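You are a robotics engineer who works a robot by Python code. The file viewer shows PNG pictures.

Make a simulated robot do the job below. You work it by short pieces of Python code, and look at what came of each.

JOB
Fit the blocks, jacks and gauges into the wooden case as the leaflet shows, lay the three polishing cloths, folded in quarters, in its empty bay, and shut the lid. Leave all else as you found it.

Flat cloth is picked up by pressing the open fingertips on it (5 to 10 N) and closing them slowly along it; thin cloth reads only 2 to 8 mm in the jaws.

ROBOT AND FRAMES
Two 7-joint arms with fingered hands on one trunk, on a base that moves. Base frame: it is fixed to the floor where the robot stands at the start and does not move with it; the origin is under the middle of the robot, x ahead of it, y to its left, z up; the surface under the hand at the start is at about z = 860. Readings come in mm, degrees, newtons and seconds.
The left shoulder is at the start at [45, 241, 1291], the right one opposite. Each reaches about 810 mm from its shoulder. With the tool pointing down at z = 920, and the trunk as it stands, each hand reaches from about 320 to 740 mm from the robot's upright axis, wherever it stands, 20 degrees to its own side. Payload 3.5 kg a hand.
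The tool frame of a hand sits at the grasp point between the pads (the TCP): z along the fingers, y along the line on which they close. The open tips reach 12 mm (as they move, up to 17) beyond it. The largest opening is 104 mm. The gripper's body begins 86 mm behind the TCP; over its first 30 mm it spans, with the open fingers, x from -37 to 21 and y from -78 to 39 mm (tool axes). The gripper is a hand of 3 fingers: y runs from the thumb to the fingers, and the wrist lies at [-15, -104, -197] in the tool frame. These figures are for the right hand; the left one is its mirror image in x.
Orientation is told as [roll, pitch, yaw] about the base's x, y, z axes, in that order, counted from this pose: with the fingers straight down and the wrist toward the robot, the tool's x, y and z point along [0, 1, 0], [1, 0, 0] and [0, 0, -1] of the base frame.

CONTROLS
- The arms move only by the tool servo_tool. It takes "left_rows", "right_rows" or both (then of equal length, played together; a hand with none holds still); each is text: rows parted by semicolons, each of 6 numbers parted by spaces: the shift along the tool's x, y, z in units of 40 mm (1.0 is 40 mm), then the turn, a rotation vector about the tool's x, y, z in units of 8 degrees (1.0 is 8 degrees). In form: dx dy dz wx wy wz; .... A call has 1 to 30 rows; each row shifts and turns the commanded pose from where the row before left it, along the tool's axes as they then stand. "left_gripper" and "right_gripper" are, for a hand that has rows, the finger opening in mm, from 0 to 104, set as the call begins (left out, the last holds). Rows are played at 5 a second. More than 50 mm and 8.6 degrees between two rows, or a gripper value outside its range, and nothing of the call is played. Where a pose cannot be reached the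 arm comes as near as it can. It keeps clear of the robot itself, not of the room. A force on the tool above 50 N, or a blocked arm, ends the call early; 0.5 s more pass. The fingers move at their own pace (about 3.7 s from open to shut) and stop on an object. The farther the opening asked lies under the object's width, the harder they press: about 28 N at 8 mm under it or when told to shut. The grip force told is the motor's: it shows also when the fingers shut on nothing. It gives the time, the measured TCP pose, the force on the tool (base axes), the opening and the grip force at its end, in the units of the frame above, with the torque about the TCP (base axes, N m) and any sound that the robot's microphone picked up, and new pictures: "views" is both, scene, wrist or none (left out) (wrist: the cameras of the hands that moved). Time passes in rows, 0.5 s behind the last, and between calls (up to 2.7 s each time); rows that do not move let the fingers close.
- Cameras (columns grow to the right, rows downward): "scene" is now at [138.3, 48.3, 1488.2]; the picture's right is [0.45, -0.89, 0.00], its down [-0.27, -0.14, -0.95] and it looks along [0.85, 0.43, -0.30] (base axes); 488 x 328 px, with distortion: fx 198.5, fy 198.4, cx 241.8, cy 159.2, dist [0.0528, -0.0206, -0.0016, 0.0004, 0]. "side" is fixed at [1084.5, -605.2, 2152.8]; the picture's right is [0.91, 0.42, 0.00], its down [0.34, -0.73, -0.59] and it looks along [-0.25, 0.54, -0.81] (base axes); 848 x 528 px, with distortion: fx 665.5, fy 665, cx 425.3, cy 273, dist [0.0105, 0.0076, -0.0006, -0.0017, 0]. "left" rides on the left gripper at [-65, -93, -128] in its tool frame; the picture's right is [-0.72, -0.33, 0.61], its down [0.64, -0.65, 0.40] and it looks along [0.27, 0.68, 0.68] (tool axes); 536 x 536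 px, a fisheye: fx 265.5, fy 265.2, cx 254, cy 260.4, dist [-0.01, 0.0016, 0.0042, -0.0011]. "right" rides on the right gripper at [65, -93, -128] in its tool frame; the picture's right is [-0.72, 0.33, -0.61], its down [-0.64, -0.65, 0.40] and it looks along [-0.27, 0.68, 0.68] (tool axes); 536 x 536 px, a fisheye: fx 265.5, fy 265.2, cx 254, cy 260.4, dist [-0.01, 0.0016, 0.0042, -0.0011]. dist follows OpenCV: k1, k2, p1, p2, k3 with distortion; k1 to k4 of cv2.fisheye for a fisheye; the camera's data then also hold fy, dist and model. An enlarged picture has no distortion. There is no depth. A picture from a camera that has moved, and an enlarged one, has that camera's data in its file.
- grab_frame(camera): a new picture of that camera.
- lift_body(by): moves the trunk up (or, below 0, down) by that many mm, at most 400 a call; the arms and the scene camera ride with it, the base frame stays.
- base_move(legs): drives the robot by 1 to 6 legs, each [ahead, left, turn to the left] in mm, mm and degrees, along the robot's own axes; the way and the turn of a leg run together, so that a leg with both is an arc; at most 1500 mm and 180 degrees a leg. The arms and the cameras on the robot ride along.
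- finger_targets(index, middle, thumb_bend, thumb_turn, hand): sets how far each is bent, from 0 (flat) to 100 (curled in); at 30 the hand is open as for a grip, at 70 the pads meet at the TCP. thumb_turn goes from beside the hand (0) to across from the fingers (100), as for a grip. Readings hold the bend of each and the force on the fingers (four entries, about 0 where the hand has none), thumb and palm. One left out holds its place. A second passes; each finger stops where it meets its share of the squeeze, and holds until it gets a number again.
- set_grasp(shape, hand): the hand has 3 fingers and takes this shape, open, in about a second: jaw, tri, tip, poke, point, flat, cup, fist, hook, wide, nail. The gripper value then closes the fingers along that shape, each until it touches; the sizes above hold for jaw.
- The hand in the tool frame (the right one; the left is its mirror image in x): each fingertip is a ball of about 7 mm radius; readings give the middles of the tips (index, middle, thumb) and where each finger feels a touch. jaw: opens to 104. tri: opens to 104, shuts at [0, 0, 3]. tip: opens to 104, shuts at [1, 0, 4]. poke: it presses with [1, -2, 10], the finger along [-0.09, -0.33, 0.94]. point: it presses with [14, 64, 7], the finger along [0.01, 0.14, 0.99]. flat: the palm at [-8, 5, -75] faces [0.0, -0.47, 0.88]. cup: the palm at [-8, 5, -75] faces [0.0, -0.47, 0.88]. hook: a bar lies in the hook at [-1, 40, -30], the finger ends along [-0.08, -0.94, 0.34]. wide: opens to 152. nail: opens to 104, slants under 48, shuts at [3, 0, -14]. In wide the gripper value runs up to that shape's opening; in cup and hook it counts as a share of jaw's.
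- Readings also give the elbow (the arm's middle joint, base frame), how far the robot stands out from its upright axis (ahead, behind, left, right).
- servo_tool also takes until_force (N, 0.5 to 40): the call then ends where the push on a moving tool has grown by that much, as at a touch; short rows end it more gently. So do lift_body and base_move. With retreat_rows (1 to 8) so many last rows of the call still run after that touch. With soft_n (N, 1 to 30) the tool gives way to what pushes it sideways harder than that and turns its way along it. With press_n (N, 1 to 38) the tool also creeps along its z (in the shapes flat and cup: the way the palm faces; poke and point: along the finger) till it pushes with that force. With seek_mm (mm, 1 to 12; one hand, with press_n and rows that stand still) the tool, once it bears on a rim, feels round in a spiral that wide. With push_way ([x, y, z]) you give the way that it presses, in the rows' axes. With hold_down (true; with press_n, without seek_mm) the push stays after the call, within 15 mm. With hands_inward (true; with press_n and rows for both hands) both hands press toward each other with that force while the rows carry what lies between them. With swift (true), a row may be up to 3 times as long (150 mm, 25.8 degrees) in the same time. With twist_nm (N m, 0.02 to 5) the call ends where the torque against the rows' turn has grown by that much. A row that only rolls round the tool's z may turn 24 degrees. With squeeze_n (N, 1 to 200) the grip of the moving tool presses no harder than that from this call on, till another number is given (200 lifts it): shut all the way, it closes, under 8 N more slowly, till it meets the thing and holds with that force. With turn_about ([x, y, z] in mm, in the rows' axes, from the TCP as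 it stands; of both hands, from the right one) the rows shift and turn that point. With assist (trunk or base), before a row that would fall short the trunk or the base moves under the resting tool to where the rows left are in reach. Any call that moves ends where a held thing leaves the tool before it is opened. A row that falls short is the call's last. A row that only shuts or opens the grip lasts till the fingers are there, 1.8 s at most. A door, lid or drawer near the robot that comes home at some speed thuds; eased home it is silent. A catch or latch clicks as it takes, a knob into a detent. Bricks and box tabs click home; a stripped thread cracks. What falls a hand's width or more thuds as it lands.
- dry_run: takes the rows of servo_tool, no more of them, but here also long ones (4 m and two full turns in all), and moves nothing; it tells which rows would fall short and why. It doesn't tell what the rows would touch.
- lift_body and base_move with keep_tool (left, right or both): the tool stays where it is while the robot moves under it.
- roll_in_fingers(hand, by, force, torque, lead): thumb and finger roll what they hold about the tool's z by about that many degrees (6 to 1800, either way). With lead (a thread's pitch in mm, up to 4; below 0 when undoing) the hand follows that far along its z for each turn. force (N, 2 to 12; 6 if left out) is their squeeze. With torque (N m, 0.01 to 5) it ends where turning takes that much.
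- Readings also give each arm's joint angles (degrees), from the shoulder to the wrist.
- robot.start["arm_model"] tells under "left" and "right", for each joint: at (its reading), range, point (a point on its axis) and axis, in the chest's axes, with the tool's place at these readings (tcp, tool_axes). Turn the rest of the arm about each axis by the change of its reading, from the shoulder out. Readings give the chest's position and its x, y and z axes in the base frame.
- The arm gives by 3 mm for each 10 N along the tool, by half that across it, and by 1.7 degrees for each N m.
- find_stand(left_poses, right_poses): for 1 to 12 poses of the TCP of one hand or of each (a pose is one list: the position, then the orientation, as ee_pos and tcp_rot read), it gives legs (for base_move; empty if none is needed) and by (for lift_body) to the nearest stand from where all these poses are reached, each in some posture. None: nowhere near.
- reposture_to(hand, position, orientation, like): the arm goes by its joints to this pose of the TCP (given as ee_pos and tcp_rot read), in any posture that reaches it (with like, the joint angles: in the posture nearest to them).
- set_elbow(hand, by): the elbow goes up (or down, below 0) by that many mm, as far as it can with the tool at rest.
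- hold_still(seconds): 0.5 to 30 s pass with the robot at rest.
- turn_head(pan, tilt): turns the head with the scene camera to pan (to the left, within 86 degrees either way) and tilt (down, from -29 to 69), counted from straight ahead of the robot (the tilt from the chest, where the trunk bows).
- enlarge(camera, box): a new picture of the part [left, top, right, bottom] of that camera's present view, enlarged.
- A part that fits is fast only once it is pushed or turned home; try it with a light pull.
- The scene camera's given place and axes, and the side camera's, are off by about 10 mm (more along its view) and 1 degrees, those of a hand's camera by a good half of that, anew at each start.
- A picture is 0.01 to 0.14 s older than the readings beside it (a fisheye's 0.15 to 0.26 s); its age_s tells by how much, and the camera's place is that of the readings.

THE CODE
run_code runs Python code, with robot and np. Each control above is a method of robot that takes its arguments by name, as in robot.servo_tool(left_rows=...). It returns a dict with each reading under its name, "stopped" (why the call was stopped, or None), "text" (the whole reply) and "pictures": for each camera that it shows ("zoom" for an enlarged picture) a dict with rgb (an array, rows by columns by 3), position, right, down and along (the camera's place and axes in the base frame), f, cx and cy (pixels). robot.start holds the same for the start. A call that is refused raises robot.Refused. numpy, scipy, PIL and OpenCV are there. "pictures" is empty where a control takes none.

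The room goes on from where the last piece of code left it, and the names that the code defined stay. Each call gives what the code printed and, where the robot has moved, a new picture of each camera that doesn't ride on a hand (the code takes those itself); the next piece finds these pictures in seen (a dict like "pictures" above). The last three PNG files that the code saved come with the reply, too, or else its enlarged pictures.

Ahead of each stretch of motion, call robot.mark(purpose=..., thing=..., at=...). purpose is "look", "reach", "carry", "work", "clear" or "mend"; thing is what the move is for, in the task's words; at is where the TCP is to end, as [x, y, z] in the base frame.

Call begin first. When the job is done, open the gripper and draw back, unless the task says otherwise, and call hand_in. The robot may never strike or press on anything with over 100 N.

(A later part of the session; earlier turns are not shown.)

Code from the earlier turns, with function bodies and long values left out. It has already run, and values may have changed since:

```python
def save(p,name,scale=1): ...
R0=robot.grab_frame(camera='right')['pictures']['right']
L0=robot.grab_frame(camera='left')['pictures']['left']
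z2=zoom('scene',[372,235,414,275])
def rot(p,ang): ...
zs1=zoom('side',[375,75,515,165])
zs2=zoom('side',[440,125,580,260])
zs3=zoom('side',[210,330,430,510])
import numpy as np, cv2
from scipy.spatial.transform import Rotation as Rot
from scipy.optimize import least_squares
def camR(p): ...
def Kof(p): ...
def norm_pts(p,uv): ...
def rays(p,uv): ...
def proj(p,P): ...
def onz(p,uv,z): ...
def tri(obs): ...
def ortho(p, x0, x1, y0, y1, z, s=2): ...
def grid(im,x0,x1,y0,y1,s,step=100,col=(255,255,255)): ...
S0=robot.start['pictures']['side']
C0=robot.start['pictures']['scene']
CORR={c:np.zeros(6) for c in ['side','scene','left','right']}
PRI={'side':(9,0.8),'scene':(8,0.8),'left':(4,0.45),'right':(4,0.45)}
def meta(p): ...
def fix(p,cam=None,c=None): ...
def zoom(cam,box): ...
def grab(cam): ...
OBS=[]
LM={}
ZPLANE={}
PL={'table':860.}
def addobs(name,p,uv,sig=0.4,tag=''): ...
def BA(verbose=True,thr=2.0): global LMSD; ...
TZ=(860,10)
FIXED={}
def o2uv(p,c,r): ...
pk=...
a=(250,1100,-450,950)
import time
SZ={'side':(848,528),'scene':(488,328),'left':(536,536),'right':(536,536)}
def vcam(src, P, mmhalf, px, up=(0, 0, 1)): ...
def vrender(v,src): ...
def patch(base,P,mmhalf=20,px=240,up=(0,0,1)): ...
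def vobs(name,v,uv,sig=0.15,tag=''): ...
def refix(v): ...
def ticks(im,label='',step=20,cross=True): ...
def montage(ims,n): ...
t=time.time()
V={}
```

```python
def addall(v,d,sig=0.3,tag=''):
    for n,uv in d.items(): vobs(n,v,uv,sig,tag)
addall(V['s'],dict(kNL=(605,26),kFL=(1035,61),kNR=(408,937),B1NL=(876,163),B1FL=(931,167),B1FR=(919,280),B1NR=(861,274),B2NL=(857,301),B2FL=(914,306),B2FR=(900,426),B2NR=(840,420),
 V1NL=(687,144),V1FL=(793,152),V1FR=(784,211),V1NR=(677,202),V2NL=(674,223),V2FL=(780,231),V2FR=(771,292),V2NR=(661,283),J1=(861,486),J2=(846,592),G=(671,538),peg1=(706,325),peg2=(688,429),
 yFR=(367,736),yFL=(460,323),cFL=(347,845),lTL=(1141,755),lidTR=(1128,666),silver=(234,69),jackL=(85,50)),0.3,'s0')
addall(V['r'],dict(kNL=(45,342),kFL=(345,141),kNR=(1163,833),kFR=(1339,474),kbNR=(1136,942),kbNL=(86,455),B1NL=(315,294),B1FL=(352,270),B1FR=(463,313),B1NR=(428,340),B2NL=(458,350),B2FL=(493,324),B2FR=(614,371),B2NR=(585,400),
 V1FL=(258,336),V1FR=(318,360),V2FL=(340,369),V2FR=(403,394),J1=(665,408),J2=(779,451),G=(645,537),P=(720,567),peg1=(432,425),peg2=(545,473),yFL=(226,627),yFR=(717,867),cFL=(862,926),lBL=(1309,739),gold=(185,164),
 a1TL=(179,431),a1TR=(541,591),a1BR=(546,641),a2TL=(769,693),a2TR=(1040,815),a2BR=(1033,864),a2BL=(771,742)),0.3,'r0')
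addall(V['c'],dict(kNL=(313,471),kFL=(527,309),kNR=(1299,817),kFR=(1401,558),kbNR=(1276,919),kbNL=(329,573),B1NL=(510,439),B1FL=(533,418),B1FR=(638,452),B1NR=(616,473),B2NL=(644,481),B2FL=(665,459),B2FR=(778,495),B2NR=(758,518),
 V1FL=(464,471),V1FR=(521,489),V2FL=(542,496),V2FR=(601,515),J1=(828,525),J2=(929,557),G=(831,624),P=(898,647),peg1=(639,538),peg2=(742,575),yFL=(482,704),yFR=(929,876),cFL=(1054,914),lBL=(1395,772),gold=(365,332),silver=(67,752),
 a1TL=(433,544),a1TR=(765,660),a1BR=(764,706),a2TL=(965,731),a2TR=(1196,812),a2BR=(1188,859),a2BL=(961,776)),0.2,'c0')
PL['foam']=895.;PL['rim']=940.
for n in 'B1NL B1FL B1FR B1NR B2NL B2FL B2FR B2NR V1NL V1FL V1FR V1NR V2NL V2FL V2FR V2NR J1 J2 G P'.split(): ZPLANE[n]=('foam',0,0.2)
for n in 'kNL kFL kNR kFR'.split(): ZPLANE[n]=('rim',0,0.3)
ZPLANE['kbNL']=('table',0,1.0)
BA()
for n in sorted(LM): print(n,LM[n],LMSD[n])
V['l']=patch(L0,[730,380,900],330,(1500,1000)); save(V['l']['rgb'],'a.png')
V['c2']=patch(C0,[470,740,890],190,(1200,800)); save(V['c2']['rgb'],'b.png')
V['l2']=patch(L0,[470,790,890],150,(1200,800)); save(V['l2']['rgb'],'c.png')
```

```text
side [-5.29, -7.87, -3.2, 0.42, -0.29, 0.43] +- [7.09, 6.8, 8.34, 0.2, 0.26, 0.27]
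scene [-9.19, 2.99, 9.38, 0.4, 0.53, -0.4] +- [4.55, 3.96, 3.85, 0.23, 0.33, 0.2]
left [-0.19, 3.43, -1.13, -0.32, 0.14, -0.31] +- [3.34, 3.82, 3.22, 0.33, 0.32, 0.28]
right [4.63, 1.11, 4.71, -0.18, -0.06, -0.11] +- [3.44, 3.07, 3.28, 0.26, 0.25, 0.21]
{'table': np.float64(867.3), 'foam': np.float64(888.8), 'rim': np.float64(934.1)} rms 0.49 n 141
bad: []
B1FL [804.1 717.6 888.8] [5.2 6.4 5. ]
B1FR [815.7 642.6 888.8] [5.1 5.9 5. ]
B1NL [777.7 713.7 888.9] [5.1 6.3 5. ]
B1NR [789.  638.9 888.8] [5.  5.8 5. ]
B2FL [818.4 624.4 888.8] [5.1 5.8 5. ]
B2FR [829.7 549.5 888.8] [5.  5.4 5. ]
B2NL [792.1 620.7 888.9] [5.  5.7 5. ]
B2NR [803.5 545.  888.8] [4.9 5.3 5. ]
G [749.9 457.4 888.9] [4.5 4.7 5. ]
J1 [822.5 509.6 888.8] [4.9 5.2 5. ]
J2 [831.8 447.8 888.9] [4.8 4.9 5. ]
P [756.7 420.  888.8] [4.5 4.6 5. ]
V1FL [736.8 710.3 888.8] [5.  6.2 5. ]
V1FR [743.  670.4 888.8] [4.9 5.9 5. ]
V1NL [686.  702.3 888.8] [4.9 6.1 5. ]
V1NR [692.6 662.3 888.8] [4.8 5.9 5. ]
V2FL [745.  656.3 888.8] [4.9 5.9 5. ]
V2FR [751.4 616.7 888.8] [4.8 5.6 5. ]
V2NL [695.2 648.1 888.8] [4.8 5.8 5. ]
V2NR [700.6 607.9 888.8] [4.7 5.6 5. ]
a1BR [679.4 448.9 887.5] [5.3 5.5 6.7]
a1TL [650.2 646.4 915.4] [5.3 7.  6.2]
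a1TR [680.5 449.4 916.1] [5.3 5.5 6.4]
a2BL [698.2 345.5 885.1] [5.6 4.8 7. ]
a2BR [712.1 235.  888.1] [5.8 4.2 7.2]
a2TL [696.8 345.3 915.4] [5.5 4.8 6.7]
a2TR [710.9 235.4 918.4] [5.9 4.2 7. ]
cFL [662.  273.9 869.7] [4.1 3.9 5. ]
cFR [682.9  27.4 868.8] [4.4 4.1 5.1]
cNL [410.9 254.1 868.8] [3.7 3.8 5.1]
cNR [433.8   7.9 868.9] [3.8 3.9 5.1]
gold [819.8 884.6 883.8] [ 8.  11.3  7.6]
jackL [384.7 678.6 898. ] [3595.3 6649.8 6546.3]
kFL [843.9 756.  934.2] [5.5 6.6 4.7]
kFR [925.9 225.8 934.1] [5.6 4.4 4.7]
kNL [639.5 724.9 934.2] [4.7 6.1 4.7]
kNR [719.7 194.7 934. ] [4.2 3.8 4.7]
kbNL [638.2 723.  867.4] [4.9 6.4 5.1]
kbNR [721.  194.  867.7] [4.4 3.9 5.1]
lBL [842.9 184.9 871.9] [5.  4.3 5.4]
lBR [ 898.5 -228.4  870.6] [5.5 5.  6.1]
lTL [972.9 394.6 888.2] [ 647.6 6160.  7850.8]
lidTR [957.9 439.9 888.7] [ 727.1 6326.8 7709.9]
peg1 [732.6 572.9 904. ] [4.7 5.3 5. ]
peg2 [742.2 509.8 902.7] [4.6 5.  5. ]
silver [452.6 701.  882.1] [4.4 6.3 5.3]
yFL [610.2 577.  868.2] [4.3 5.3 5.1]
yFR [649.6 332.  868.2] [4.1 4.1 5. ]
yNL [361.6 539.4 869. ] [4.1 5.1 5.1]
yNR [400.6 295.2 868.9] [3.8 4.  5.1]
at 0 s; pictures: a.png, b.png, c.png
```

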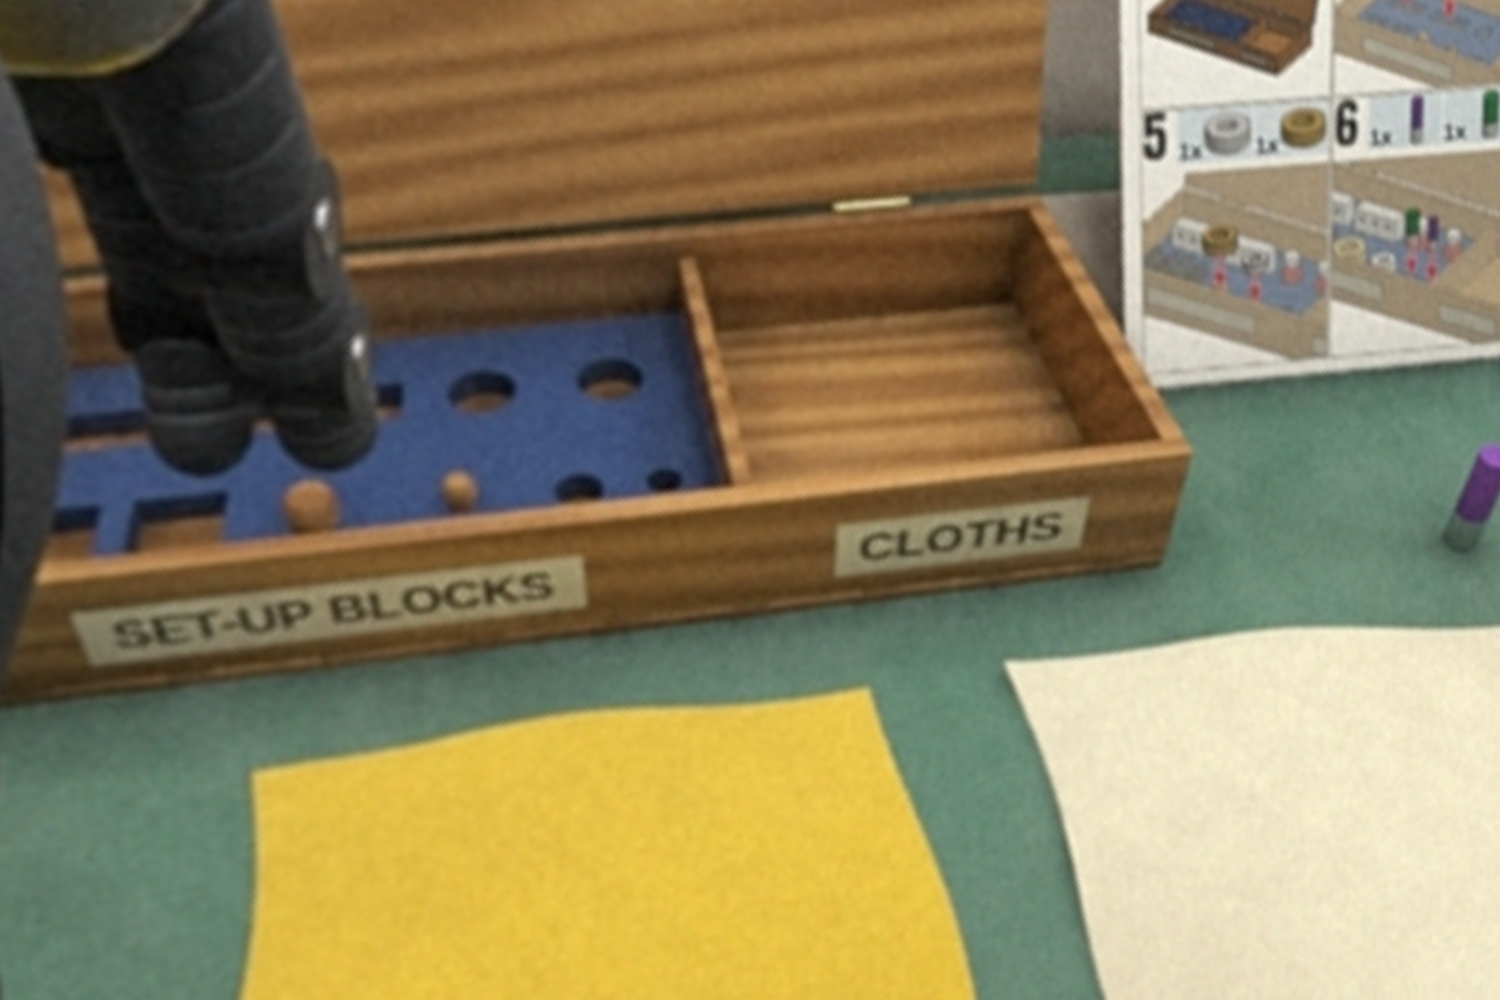

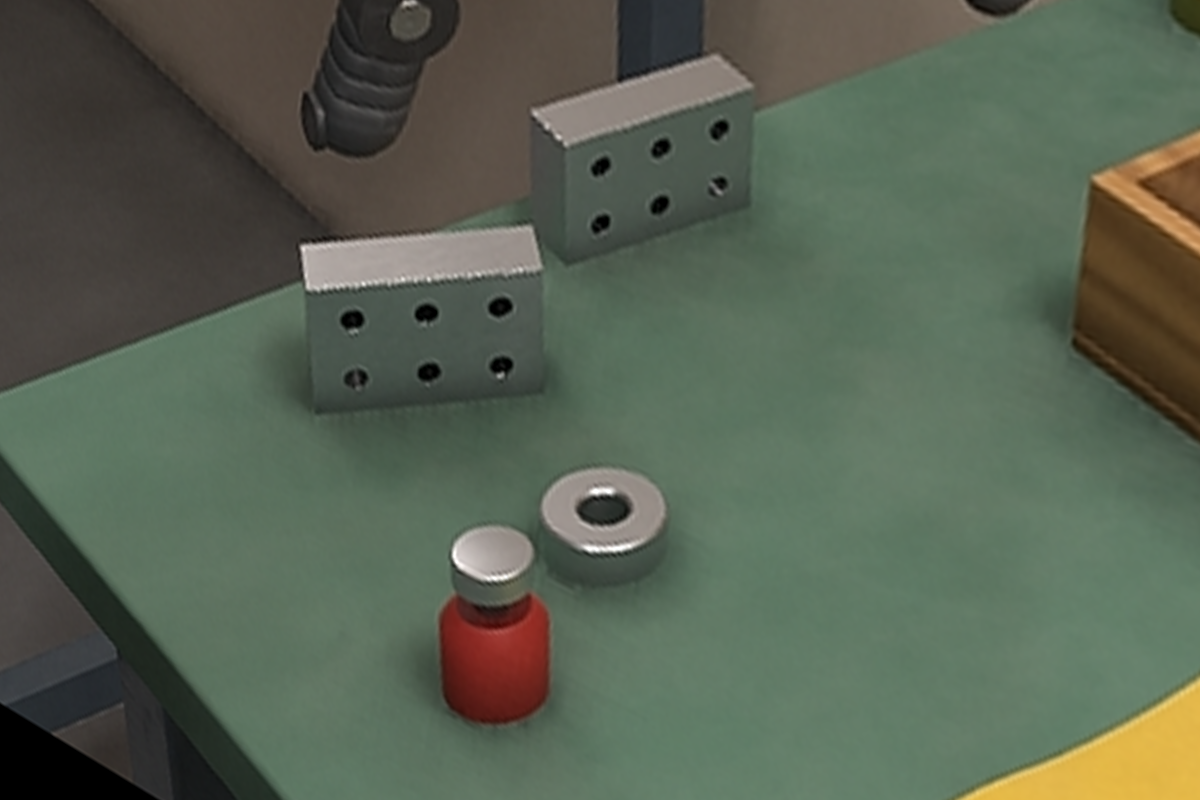

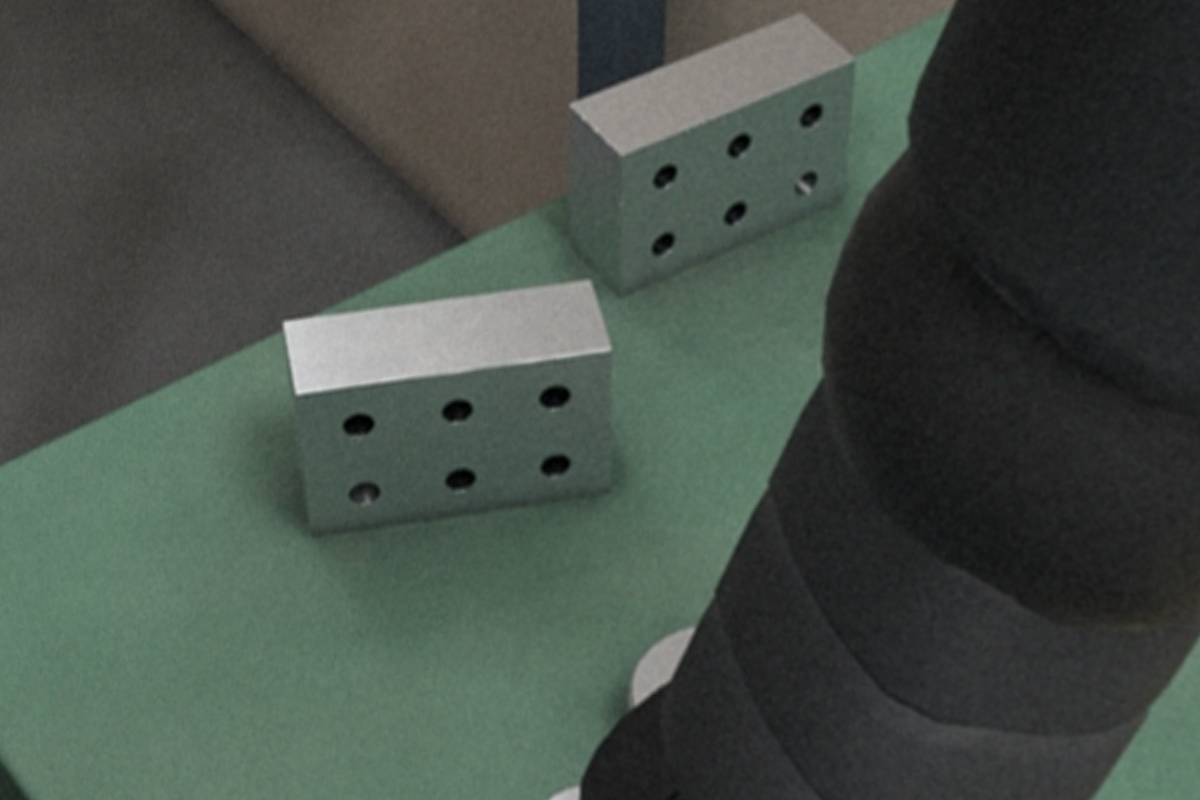

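```python
addall(V['c2'],dict(A1=(305,293),A2=(543,270),A3=(533,226),A4=(301,245),A1b=(315,413),A2b=(544,392),Bb1=(566,146),Bb2=(753,88),Bb3=(718,54),Bb4=(530,110),Bb1b=(567,263),Bb2b=(750,205),jackL=(492,555),silver=(604,509)),0.15,'c0')
addall(V['l2'],dict(A1=(296,395),A2=(610,349),A3=(590,281),A4=(284,322),A1b=(311,535),A2b=(611,490),Bb1=(622,156),Bb2=(854,59),Bb3=(802,14),Bb4=(570,105),Bb1b=(621,295)),0.15,'l0')
for n,uv in dict(A1=(434,222),A2=(618,328),A3=(671,288),A4=(488,183),A1b=(436,351),A2b=(617,455),Bb1=(811,240),Bb2=(1045,295),Bb3=(1069,247),Bb4=(837,191),Bb1b=(807,368),Bb2b=(1035,421),jackL=(226,500),silver=(464,557),kNL=(1078,547)).items():
    addobs(n,zs1,(np.array(uv)+.5)/1.6-.5,0.2,'s0')
addobs('gold',zs2,(np.array((1025,32))+.5)/1.6-.5,0.2,'s0')
addall(V['l'],dict(kNR=(1192,450),kFR=(1043,197),kbNR=(1161,566),J1=(482,391),J2=(610,379),G=(579,489),P=(663,481),yFL=(251,771),yFR=(869,687),cFL=(1003,661),a1TL=(71,612),a1TR=(583,555),a1BR=(586,607),a2TL=(836,524),a2TR=(1089,496),a2BR=(1081,546),a2BL=(835,578),V2FL=(130,500),V2FR=(228,491)),0.3,'l0')
for n in 'A1b A2b Bb1b Bb2b'.split(): ZPLANE[n]=('table',0,0.5)
for n in ['jackL']: LM.pop(n)
BA()
for n in sorted(LM):
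    if n[0] in 'Asjg' or n[:2]=='Bb': print(n,LM[n],LMSD[n])
V['s3']=patch(S0,[690,-120,890],300,(1500,1000)); save(V['s3']['rgb'],'a.png')
V['r3']=patch(R0,[690,-120,890],300,(1500,1000)); save(V['r3']['rgb'],'b.png')
V['c3']=patch(C0,[900,450,1080],380,(1500,800)); V['r4']=patch(R0,[900,450,1080],380,(1500,800)); save(np.vstack([V['c3']['rgb'],V['r4']['rgb']]),'c.png')
```

```text
Traceback (most recent call last):
  File "code10", line 5, in <module>
    addobs(n,zs1,(np.array(uv)+.5)/1.6-.5,0.2,'s0')
    ~~~~~~^^^^^^^^^^^^^^^^^^^^^^^^^^^^^^^^^^^^^^^^^
  File "code7", line 23, in addobs
    f0={'side':665.,'scene':198.,'left':265.,'right':265.}[p['cam']]
                                                           ~^^^^^^^
KeyError: 'cam'
at 0 s; pictures: none, as the robot has not moved
```

```python
for z in (zs1,zs2,zs3): z['cam']='side'
for n,uv in dict(A1=(434,222),A2=(618,328),A3=(671,288),A4=(488,183),A1b=(436,351),A2b=(617,455),Bb1=(811,240),Bb2=(1045,295),Bb3=(1069,247),Bb4=(837,191),Bb1b=(807,368),Bb2b=(1035,421),jackL=(226,500),silver=(464,557),kNL=(1078,547)).items():
    addobs(n,zs1,(np.array(uv)+.5)/1.6-.5,0.2,'s0')
addobs('gold',zs2,(np.array((1025,32))+.5)/1.6-.5,0.2,'s0')
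addall(V['l'],dict(kNR=(1192,450),kFR=(1043,197),kbNR=(1161,566),J1=(482,391),J2=(610,379),G=(579,489),P=(663,481),yFL=(251,771),yFR=(869,687),cFL=(1003,661),a1TL=(71,612),a1TR=(583,555),a1BR=(586,607),a2TL=(836,524),a2TR=(1089,496),a2BR=(1081,546),a2BL=(835,578),V2FL=(130,500),V2FR=(228,491)),0.3,'l0')
for n in 'A1b A2b Bb1b Bb2b'.split(): ZPLANE[n]=('table',0,0.5)
for n in ['jackL']: LM.pop(n)
BA()
for n in sorted(LM):
    if n[0] in 'Asjg' or n[:2]=='Bb': print(n,LM[n],LMSD[n])
V['s3']=patch(S0,[690,-120,890],300,(1500,1000)); save(V['s3']['rgb'],'a.png')
V['r3']=patch(R0,[690,-120,890],300,(1500,1000)); save(V['r3']['rgb'],'b.png')
V['c3']=patch(C0,[900,450,1080],380,(1500,800)); V['r4']=patch(R0,[900,450,1080],380,(1500,800)); save(np.vstack([V['c3']['rgb'],V['r4']['rgb']]),'c.png')
```

```text
side [-6.61, -5.21, -1.18, 0.53, -0.28, 0.35] +- [6.4, 5.68, 8.06, 0.15, 0.21, 0.23]
scene [-8.7, 2.3, 7.66, 0.37, 0.49, -0.34] +- [3.88, 3.21, 3.39, 0.17, 0.28, 0.15]
left [-0.94, 4.31, -0.57, -0.29, 0.24, -0.44] +- [3.01, 3.76, 2.96, 0.23, 0.2, 0.19]
right [6.18, 1.28, 4.59, -0.22, -0.23, -0.14] +- [3.37, 2.82, 3.08, 0.23, 0.21, 0.19]
{'table': np.float64(867.1), 'foam': np.float64(889.4), 'rim': np.float64(935.0)} rms 0.56 n 201
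bad: []
A1 [394.5 801.5 916.1] [4.2 6.  4.5]
A1b [394.4 801.5 866.9] [4.2 5.9 4.7]
A2 [466.9 779.5 916.2] [4.2 5.7 4.4]
A2b [467.1 779.1 867. ] [4.2 5.8 4.7]
A3 [474.2 802.8 916.5] [4.2 5.9 4.4]
A4 [402.  825.1 916.9] [4.3 6.1 4.5]
Bb1 [504.4 841.  916.7] [4.4 6.1 4.4]
Bb1b [504.8 841.5 867.1] [4.4 6.2 4.7]
Bb2 [579.7 847.  916.3] [4.5 6.1 4.5]
Bb2b [579.7 846.8 867.1] [4.5 6.3 4.7]
Bb3 [578.1 870.8 916.7] [4.5 6.3 4.5]
Bb4 [502.6 865.9 917. ] [4.4 6.3 4.4]
gold [816.3 881.8 886.3] [5.2 6.8 4.8]
jackL [394.5 657.1 918.9] [3.8 5.1 4.5]
silver [451.1 701.3 882. ] [4.  5.4 4.6]
at 0 s; pictures: a.png, b.png, c.png
```

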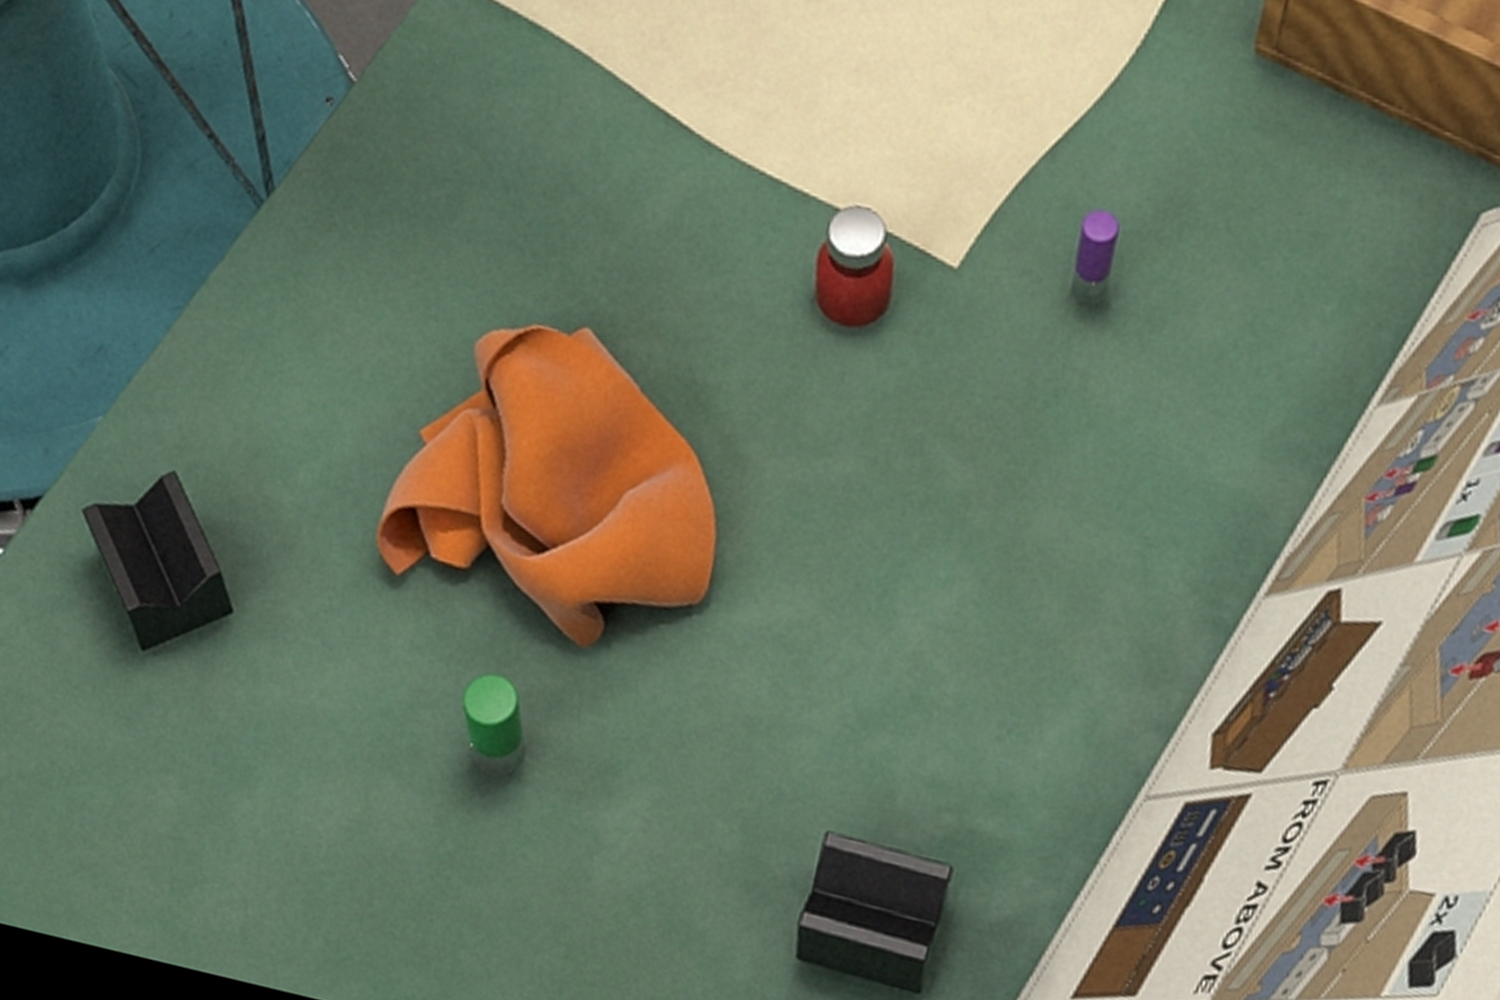

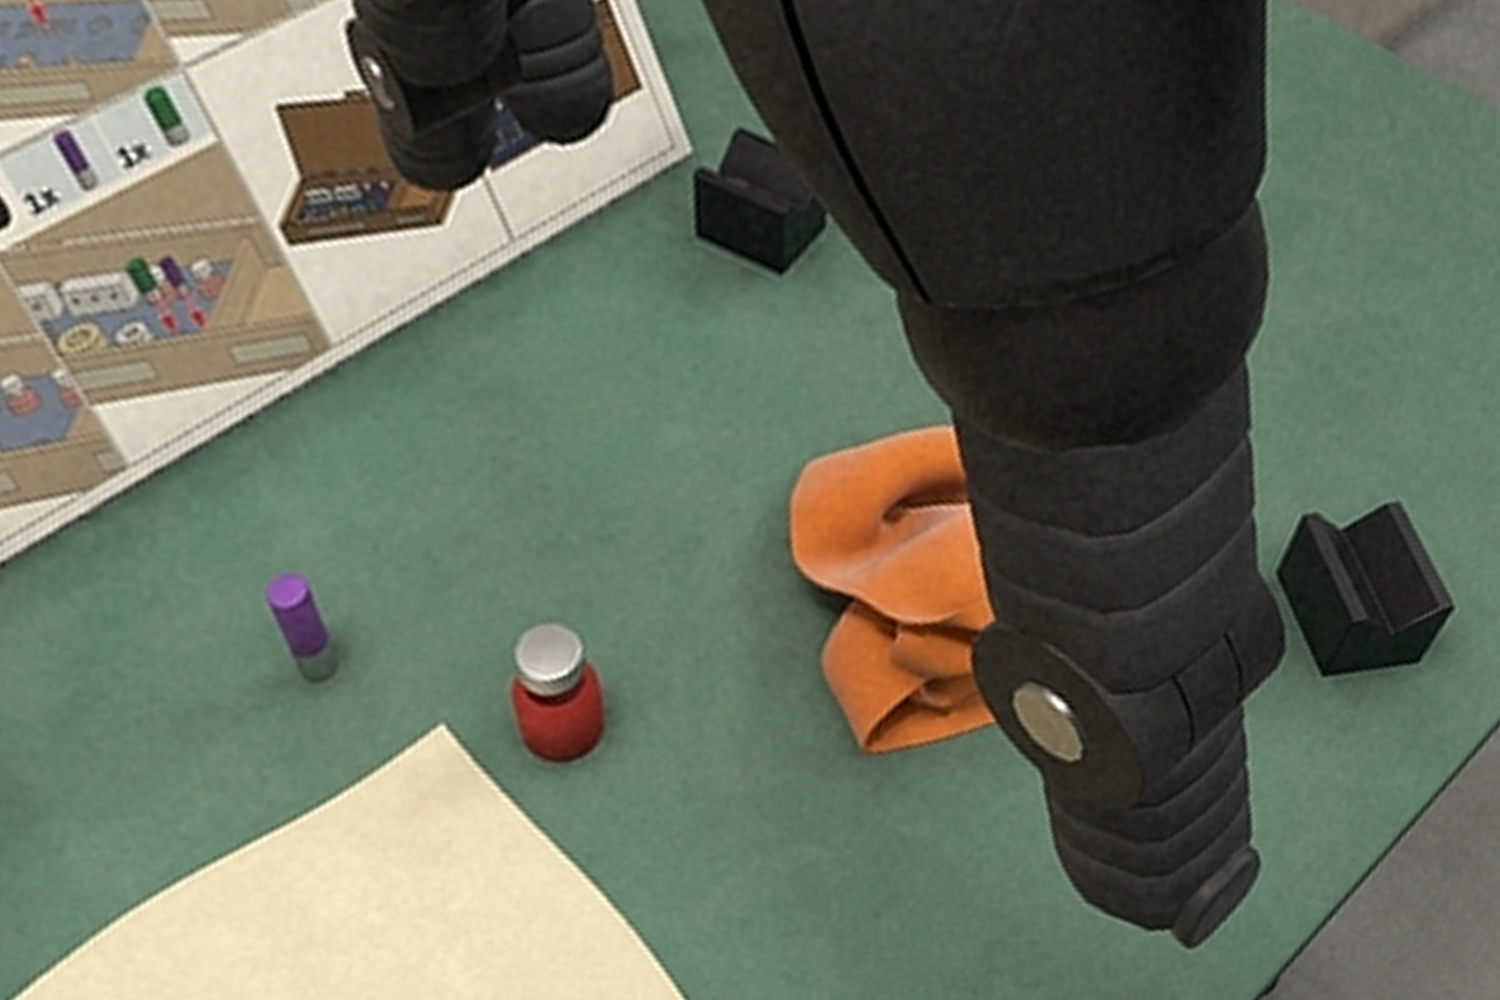

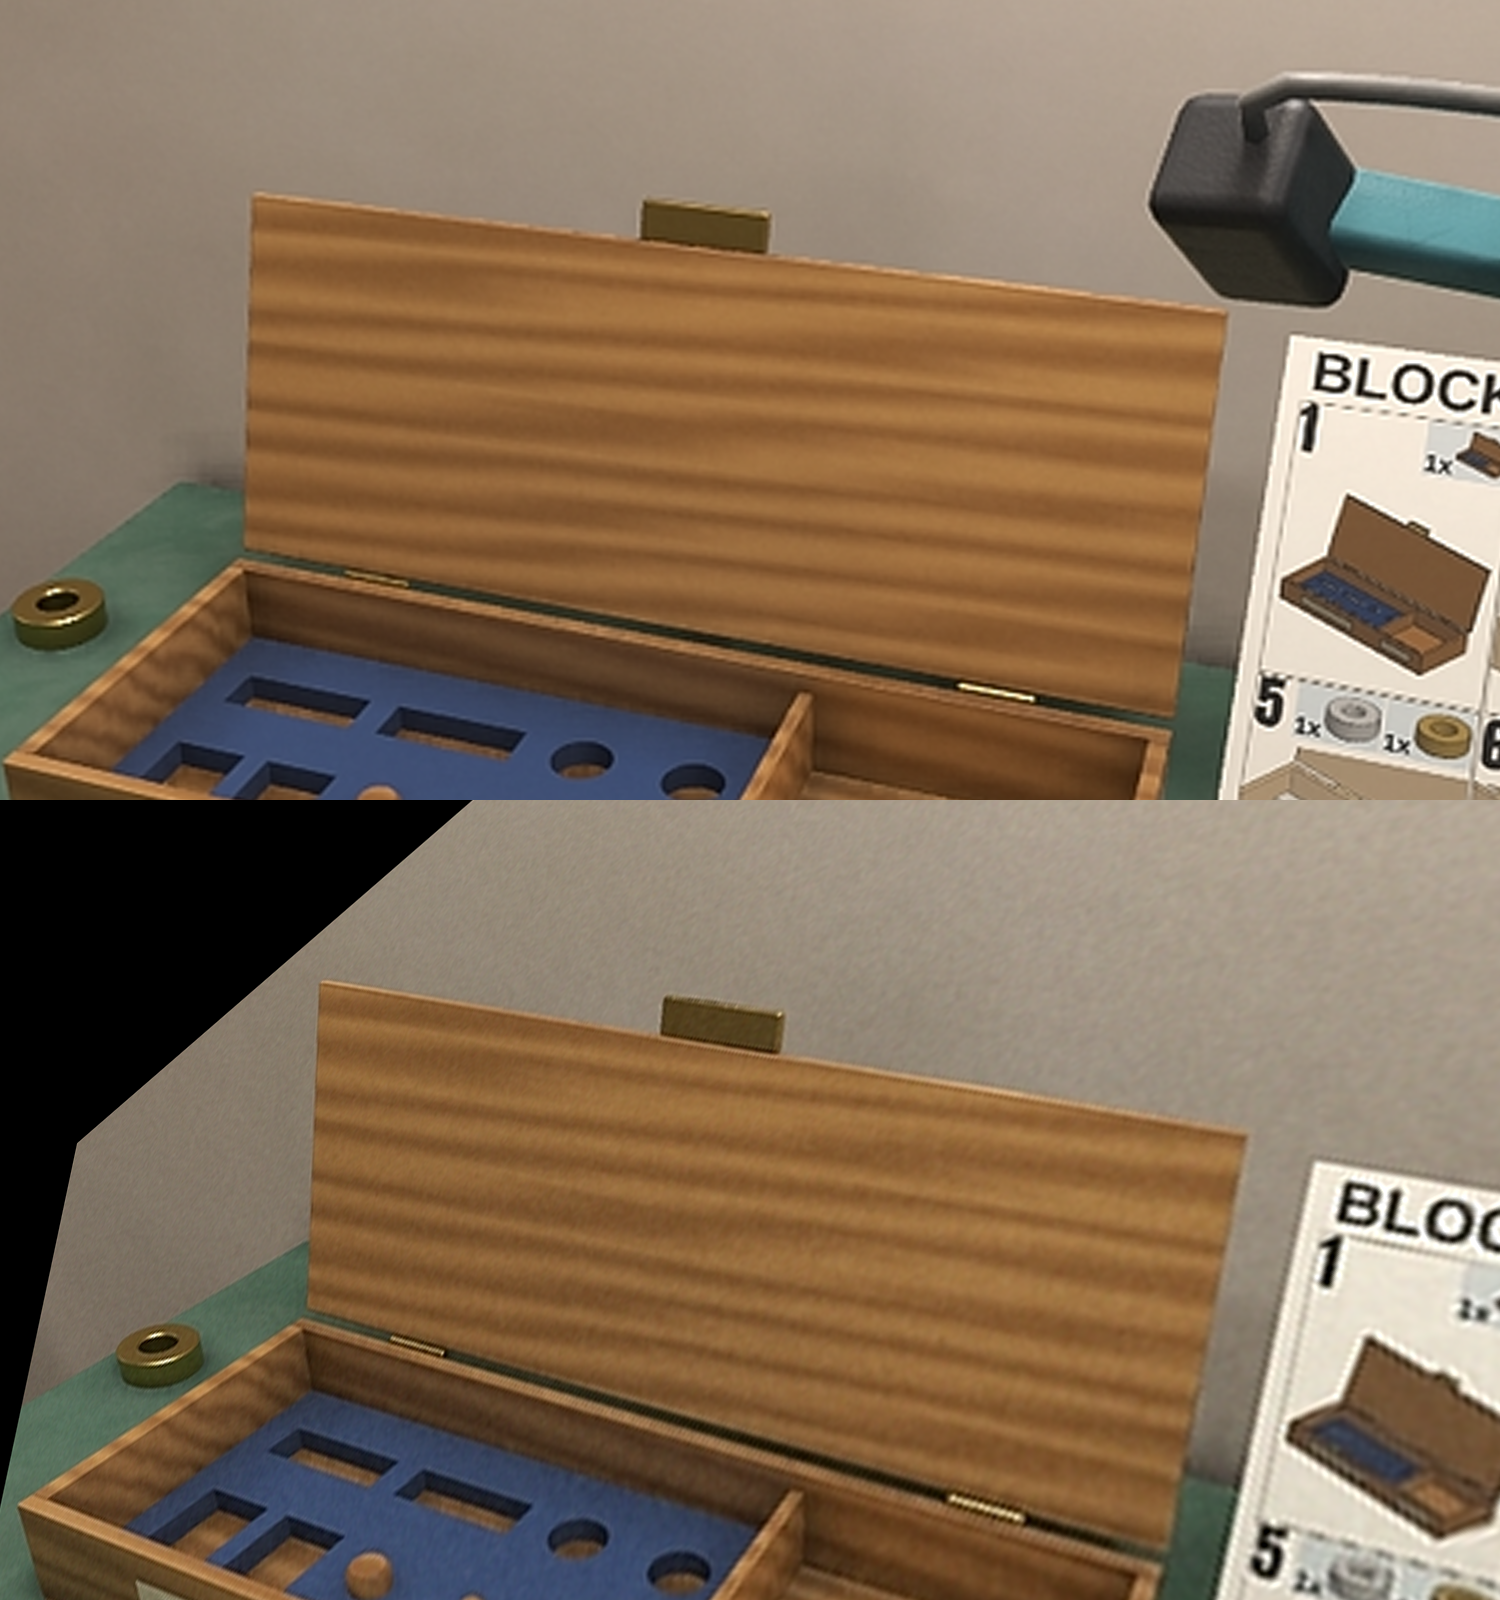

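```python
addall(V['s3'],dict(jackR=(857,231),purple=(1100,225),green=(491,699),cFR=(957,268),kbNR=(1256,50)),0.3,'s0')
addall(V['r3'],dict(jackR=(549,652),purple=(289,591),cFR=(442,724),lBR=(693,151)),0.25,'r0')
addall(V['c3'],dict(lidTL=(253,194),lidTR=(1227,315),tabTL=(643,200),tabTR=(771,211),lTL=(1290,335),lidBL=(245,547),lidBR=(1175,716)),0.25,'c0')
addall(V['r4'],dict(lidTL=(319,183),lidTR=(1247,337),tabTL=(664,196),tabTR=(785,213),lTL=(1313,360),lidBL=(307,510),lidBR=(1171,747)),0.3,'r0')
addall(V['s'],dict(tabTR=(1180,158),tabTL=(1190,40)),0.8,'s0')
z2['cam']='left'
zl=zoom('left',[255,0,420,150])
for n,uv in dict(green=(730,432),jackR=(452,694),purple=(326,734),cFR=(392,766),cNR=(729,829),cFL=(207,942),lBR=(439,551),lTL=(18,640)).items(): addobs(n,zl,(np.array(uv)+.5)/2-.5,0.4,'l0')
for n in ['lTL','lidTR']: LM.pop(n)
BA()
for n in 'jackR purple green lidTL lidTR lidBL lidBR tabTL tabTR lTL'.split(): print(n,LM[n],LMSD[n])
T=PL['table']
s3=refix(V['s3']);r3=refix(V['r3'])
for h in (35,38,40):
    print(h,onz(s3,[(83,508),(175,472),(220,571),(127,611)],T+h)[:,:2].tolist().__repr__()[:0],onz(s3,[(83,508),(175,472),(220,571),(127,611)],T+h)[:,:2].ravel(),onz(r3,[(1306,515),(1398,502),(1453,606),(1353,621)],T+h)[:,:2].ravel())
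print(onz(s3,[(141,651),(233,612)],T),onz(r3,[(1323,676),(1419,664),(1277,572)],T))
print(onz(s3,[(827,832),(952,866),(926,958),(799,924)],T+36),onz(s3,[(797,958),(921,990)],T),onz(r3,[(695,237),(782,275)],T))
def caseframe():
    global CO,CU,CV,CANG
    v=(LM['kNL']-LM['kNR']+LM['kFL']-LM['kFR'])[:2]; v/=np.linalg.norm(v)
    CV=np.array([v[0],v[1],0]);CU=np.array([v[1],-v[0],0]);CANG=np.degrees(np.arctan2(CU[1],CU[0]))
    CO=(LM['kNL']+LM['kNR']+LM['kFL']+LM['kFR'])/4; CO[2]=PL['table']
def tocase(P): d=np.array(P)-CO; return np.stack([d@CU,d@CV,d[...,2]],-1)
def fromcase(u,v,h=0): return CO+CU*u+CV*v+np.array([0,0,h])
caseframe(); print(CO,CANG)
for n in sorted(LM): print(n,tocase(LM[n]),end='; ')
```

```text
side [-9.44, -5.05, -1.4, 0.56, -0.2, 0.33] +- [6.31, 4.68, 7.91, 0.11, 0.2, 0.23]
scene [-8.28, 2.12, 8.0, 0.34, 0.41, -0.3] +- [3.68, 3.15, 3.36, 0.16, 0.27, 0.13]
left [-2.35, 3.84, -1.03, -0.42, 0.34, -0.46] +- [3.02, 3.58, 3.01, 0.21, 0.18, 0.19]
right [5.16, 2.13, 6.21, -0.1, -0.33, -0.09] +- [3.13, 2.87, 3.08, 0.22, 0.18, 0.19]
{'table': np.float64(867.0), 'foam': np.float64(889.4), 'rim': np.float64(935.1)} rms 0.58 n 234
bad: []
jackR [656.3  -9.4 919.2] [3.9 3.5 4.4]
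purple [731.7  54.3 919.4] [4.  3.6 4.4]
green [ 673.9 -258.6  919.3] [4.4 4.2 4.6]
lidTL [ 894.7  761.  1141.3] [8.5 9.7 5. ]
lidTR [ 979.1  234.4 1138.2] [4.9 4.2 3.8]
lidBL [843.1 751.4 943.1] [8.  9.6 7.1]
lidBR [956.1 231.9 921.6] [17.9  5.9 13.9]
tabTL [ 940.   534.2 1160.7] [5.2 5.  3.8]
tabTR [ 950.   463.9 1162. ] [5.1 4.7 3.8]
lTL [ 990.4  205.9 1129. ] [5.  4.2 3.8]
35  [ 489.  -292.1  506.6 -257.7  549.9 -278.6  533.2 -314. ] [ 552.9 -283.7  536.9 -317.6  492.8 -296.8  509.4 -261.6]
38  [ 490.4 -292.9  508.  -258.5  551.2 -279.4  534.5 -314.7] [ 551.9 -281.3  535.9 -315.   492.1 -294.3  508.6 -259.4]
40  [ 491.3 -293.4  508.9 -259.   552.  -279.9  535.3 -315.2] [ 551.2 -279.7  535.3 -313.3  491.7 -292.7  508.1 -257.9]
[[ 534.4 -315.2  867. ]
 [ 551.6 -279.7  867. ]] [[ 508.1 -259.1  867. ]
 [ 490.6 -293.4  867. ]
 [ 552.1 -280.4  867. ]]
[[ 803.3 -216.2  903. ]
 [ 848.5 -197.6  903. ]
 [ 862.9 -232.6  903. ]
 [ 817.7 -251.6  903. ]] [[ 818.2 -252.7  867. ]
 [ 863.  -233.2  867. ]] [[ 847.7 -196.   867. ]
 [ 803.1 -215.2  867. ]]
[779.5 475.8 867. ] 8.628231541930553
A1 [-332.6  380.8   49.2]; A1b [-332.6  381.    -0.1]; A2 [-264.2  348.1   49.3]; A2b [-264.1  347.8   -0.1]; A3 [-253.5  370.1   49.6]; A4 [-321.6  403.    50. ]; B1FL [ 58.5 236.9  22.3]; B1FR [ 58.7 160.8  22.3]; B1NL [ 31.8 237.   22.3]; B1NR [ 31.7 161.1  22.3]; B2FL [ 58.6 142.4  22.3]; B2FR [58.6 66.5 22.3]; B2NL [ 32.1 142.6  22.3]; B2NR [32.  65.9 22.3]; Bb1 [-217.9  403.3   49.7]; Bb1b [-217.4  403.9    0. ]; Bb2 [-142.6  398.1   49.3]; Bb2b [-142.5  398.    -0. ]; Bb3 [-140.6  421.9   49.6]; Bb4 [-216.   428.3   50. ]; G [-33.9 -12.9  22.4]; J1 [45.4 28.  22.3]; J2 [ 45.2 -34.6  22.3]; P [-33.5 -51.1  22.3]; V1FL [ -9.2 239.7  22.3]; V1FR [ -8.9 199.2  22.3]; V1NL [-60.6 239.3  22.3]; V1NR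 [-60.  198.6  22.3]; V2FL [ -8.9 185.5  22.3]; V2FR [ -8.8 144.3  22.3]; V2NL [-59.5 184.2  22.3]; V2NR [-60.2 143.5  22.3]; a1BR [-103.9   -9.9   19.5]; a1TL [-104.5  188.4   50.3]; a1TR [-104.1  -10.8   50.1]; a2BL [-103.4 -116.5   19.6]; a2BR [-103.9 -226.8   20.5]; a2TL [-103.6 -116.1   49.9]; a2TR [-103.6 -226.    49.6]; cFL [-147.9 -180.9    2.3]; cFR [-163.  -428.3    0.8]; cNL [-398.5 -163.6    1.6]; cNR [-413.  -410.4    1.6]; gold [ 96.8 397.5  19.1]; green [-214.6 -710.2   52.3]; jackL [-354.2  237.6   52.1]; jackR [-194.7 -461.2   52.2]; kFL [103.4 268.6  68.1]; kFR [ 103.  -268.3   68.1]; kNL [-103.4  268.1   68.2]; kNR [-103.  -268.3   68. ]; kbNL [-103.8  268.1    0.1]; kbNR [-102.1 -268.3    0.7]; lBL [  17.3 -295.7    4.6]; lBR [  10.8 -713.2    2.5]; lTL [ 168.  -298.5  262. ]; lidBL [104.2 262.9  76. ]; lidBR [ 138.  -267.6   54.5]; lidTL [156.6 264.7 274.2]; lidTR [ 161.1 -268.6  271.1]; peg1 [-33.8 104.   37.5]; peg2 [-33.7  40.2  36.1]; purple [-110.5 -409.6   52.3]; silver [-291.6  273.    15.1]; tabTL [167.5  33.7 293.7]; tabTR [166.7 -37.3 295. ]; yFL [-153.8  127.     1.2]; yFR [-151.5 -121.9    1.2]; yNL [-404.9  126.3    1.7]; yNR [-402.4 -121.5    1.7];
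at 0 s; pictures: 029_zoom.png
```

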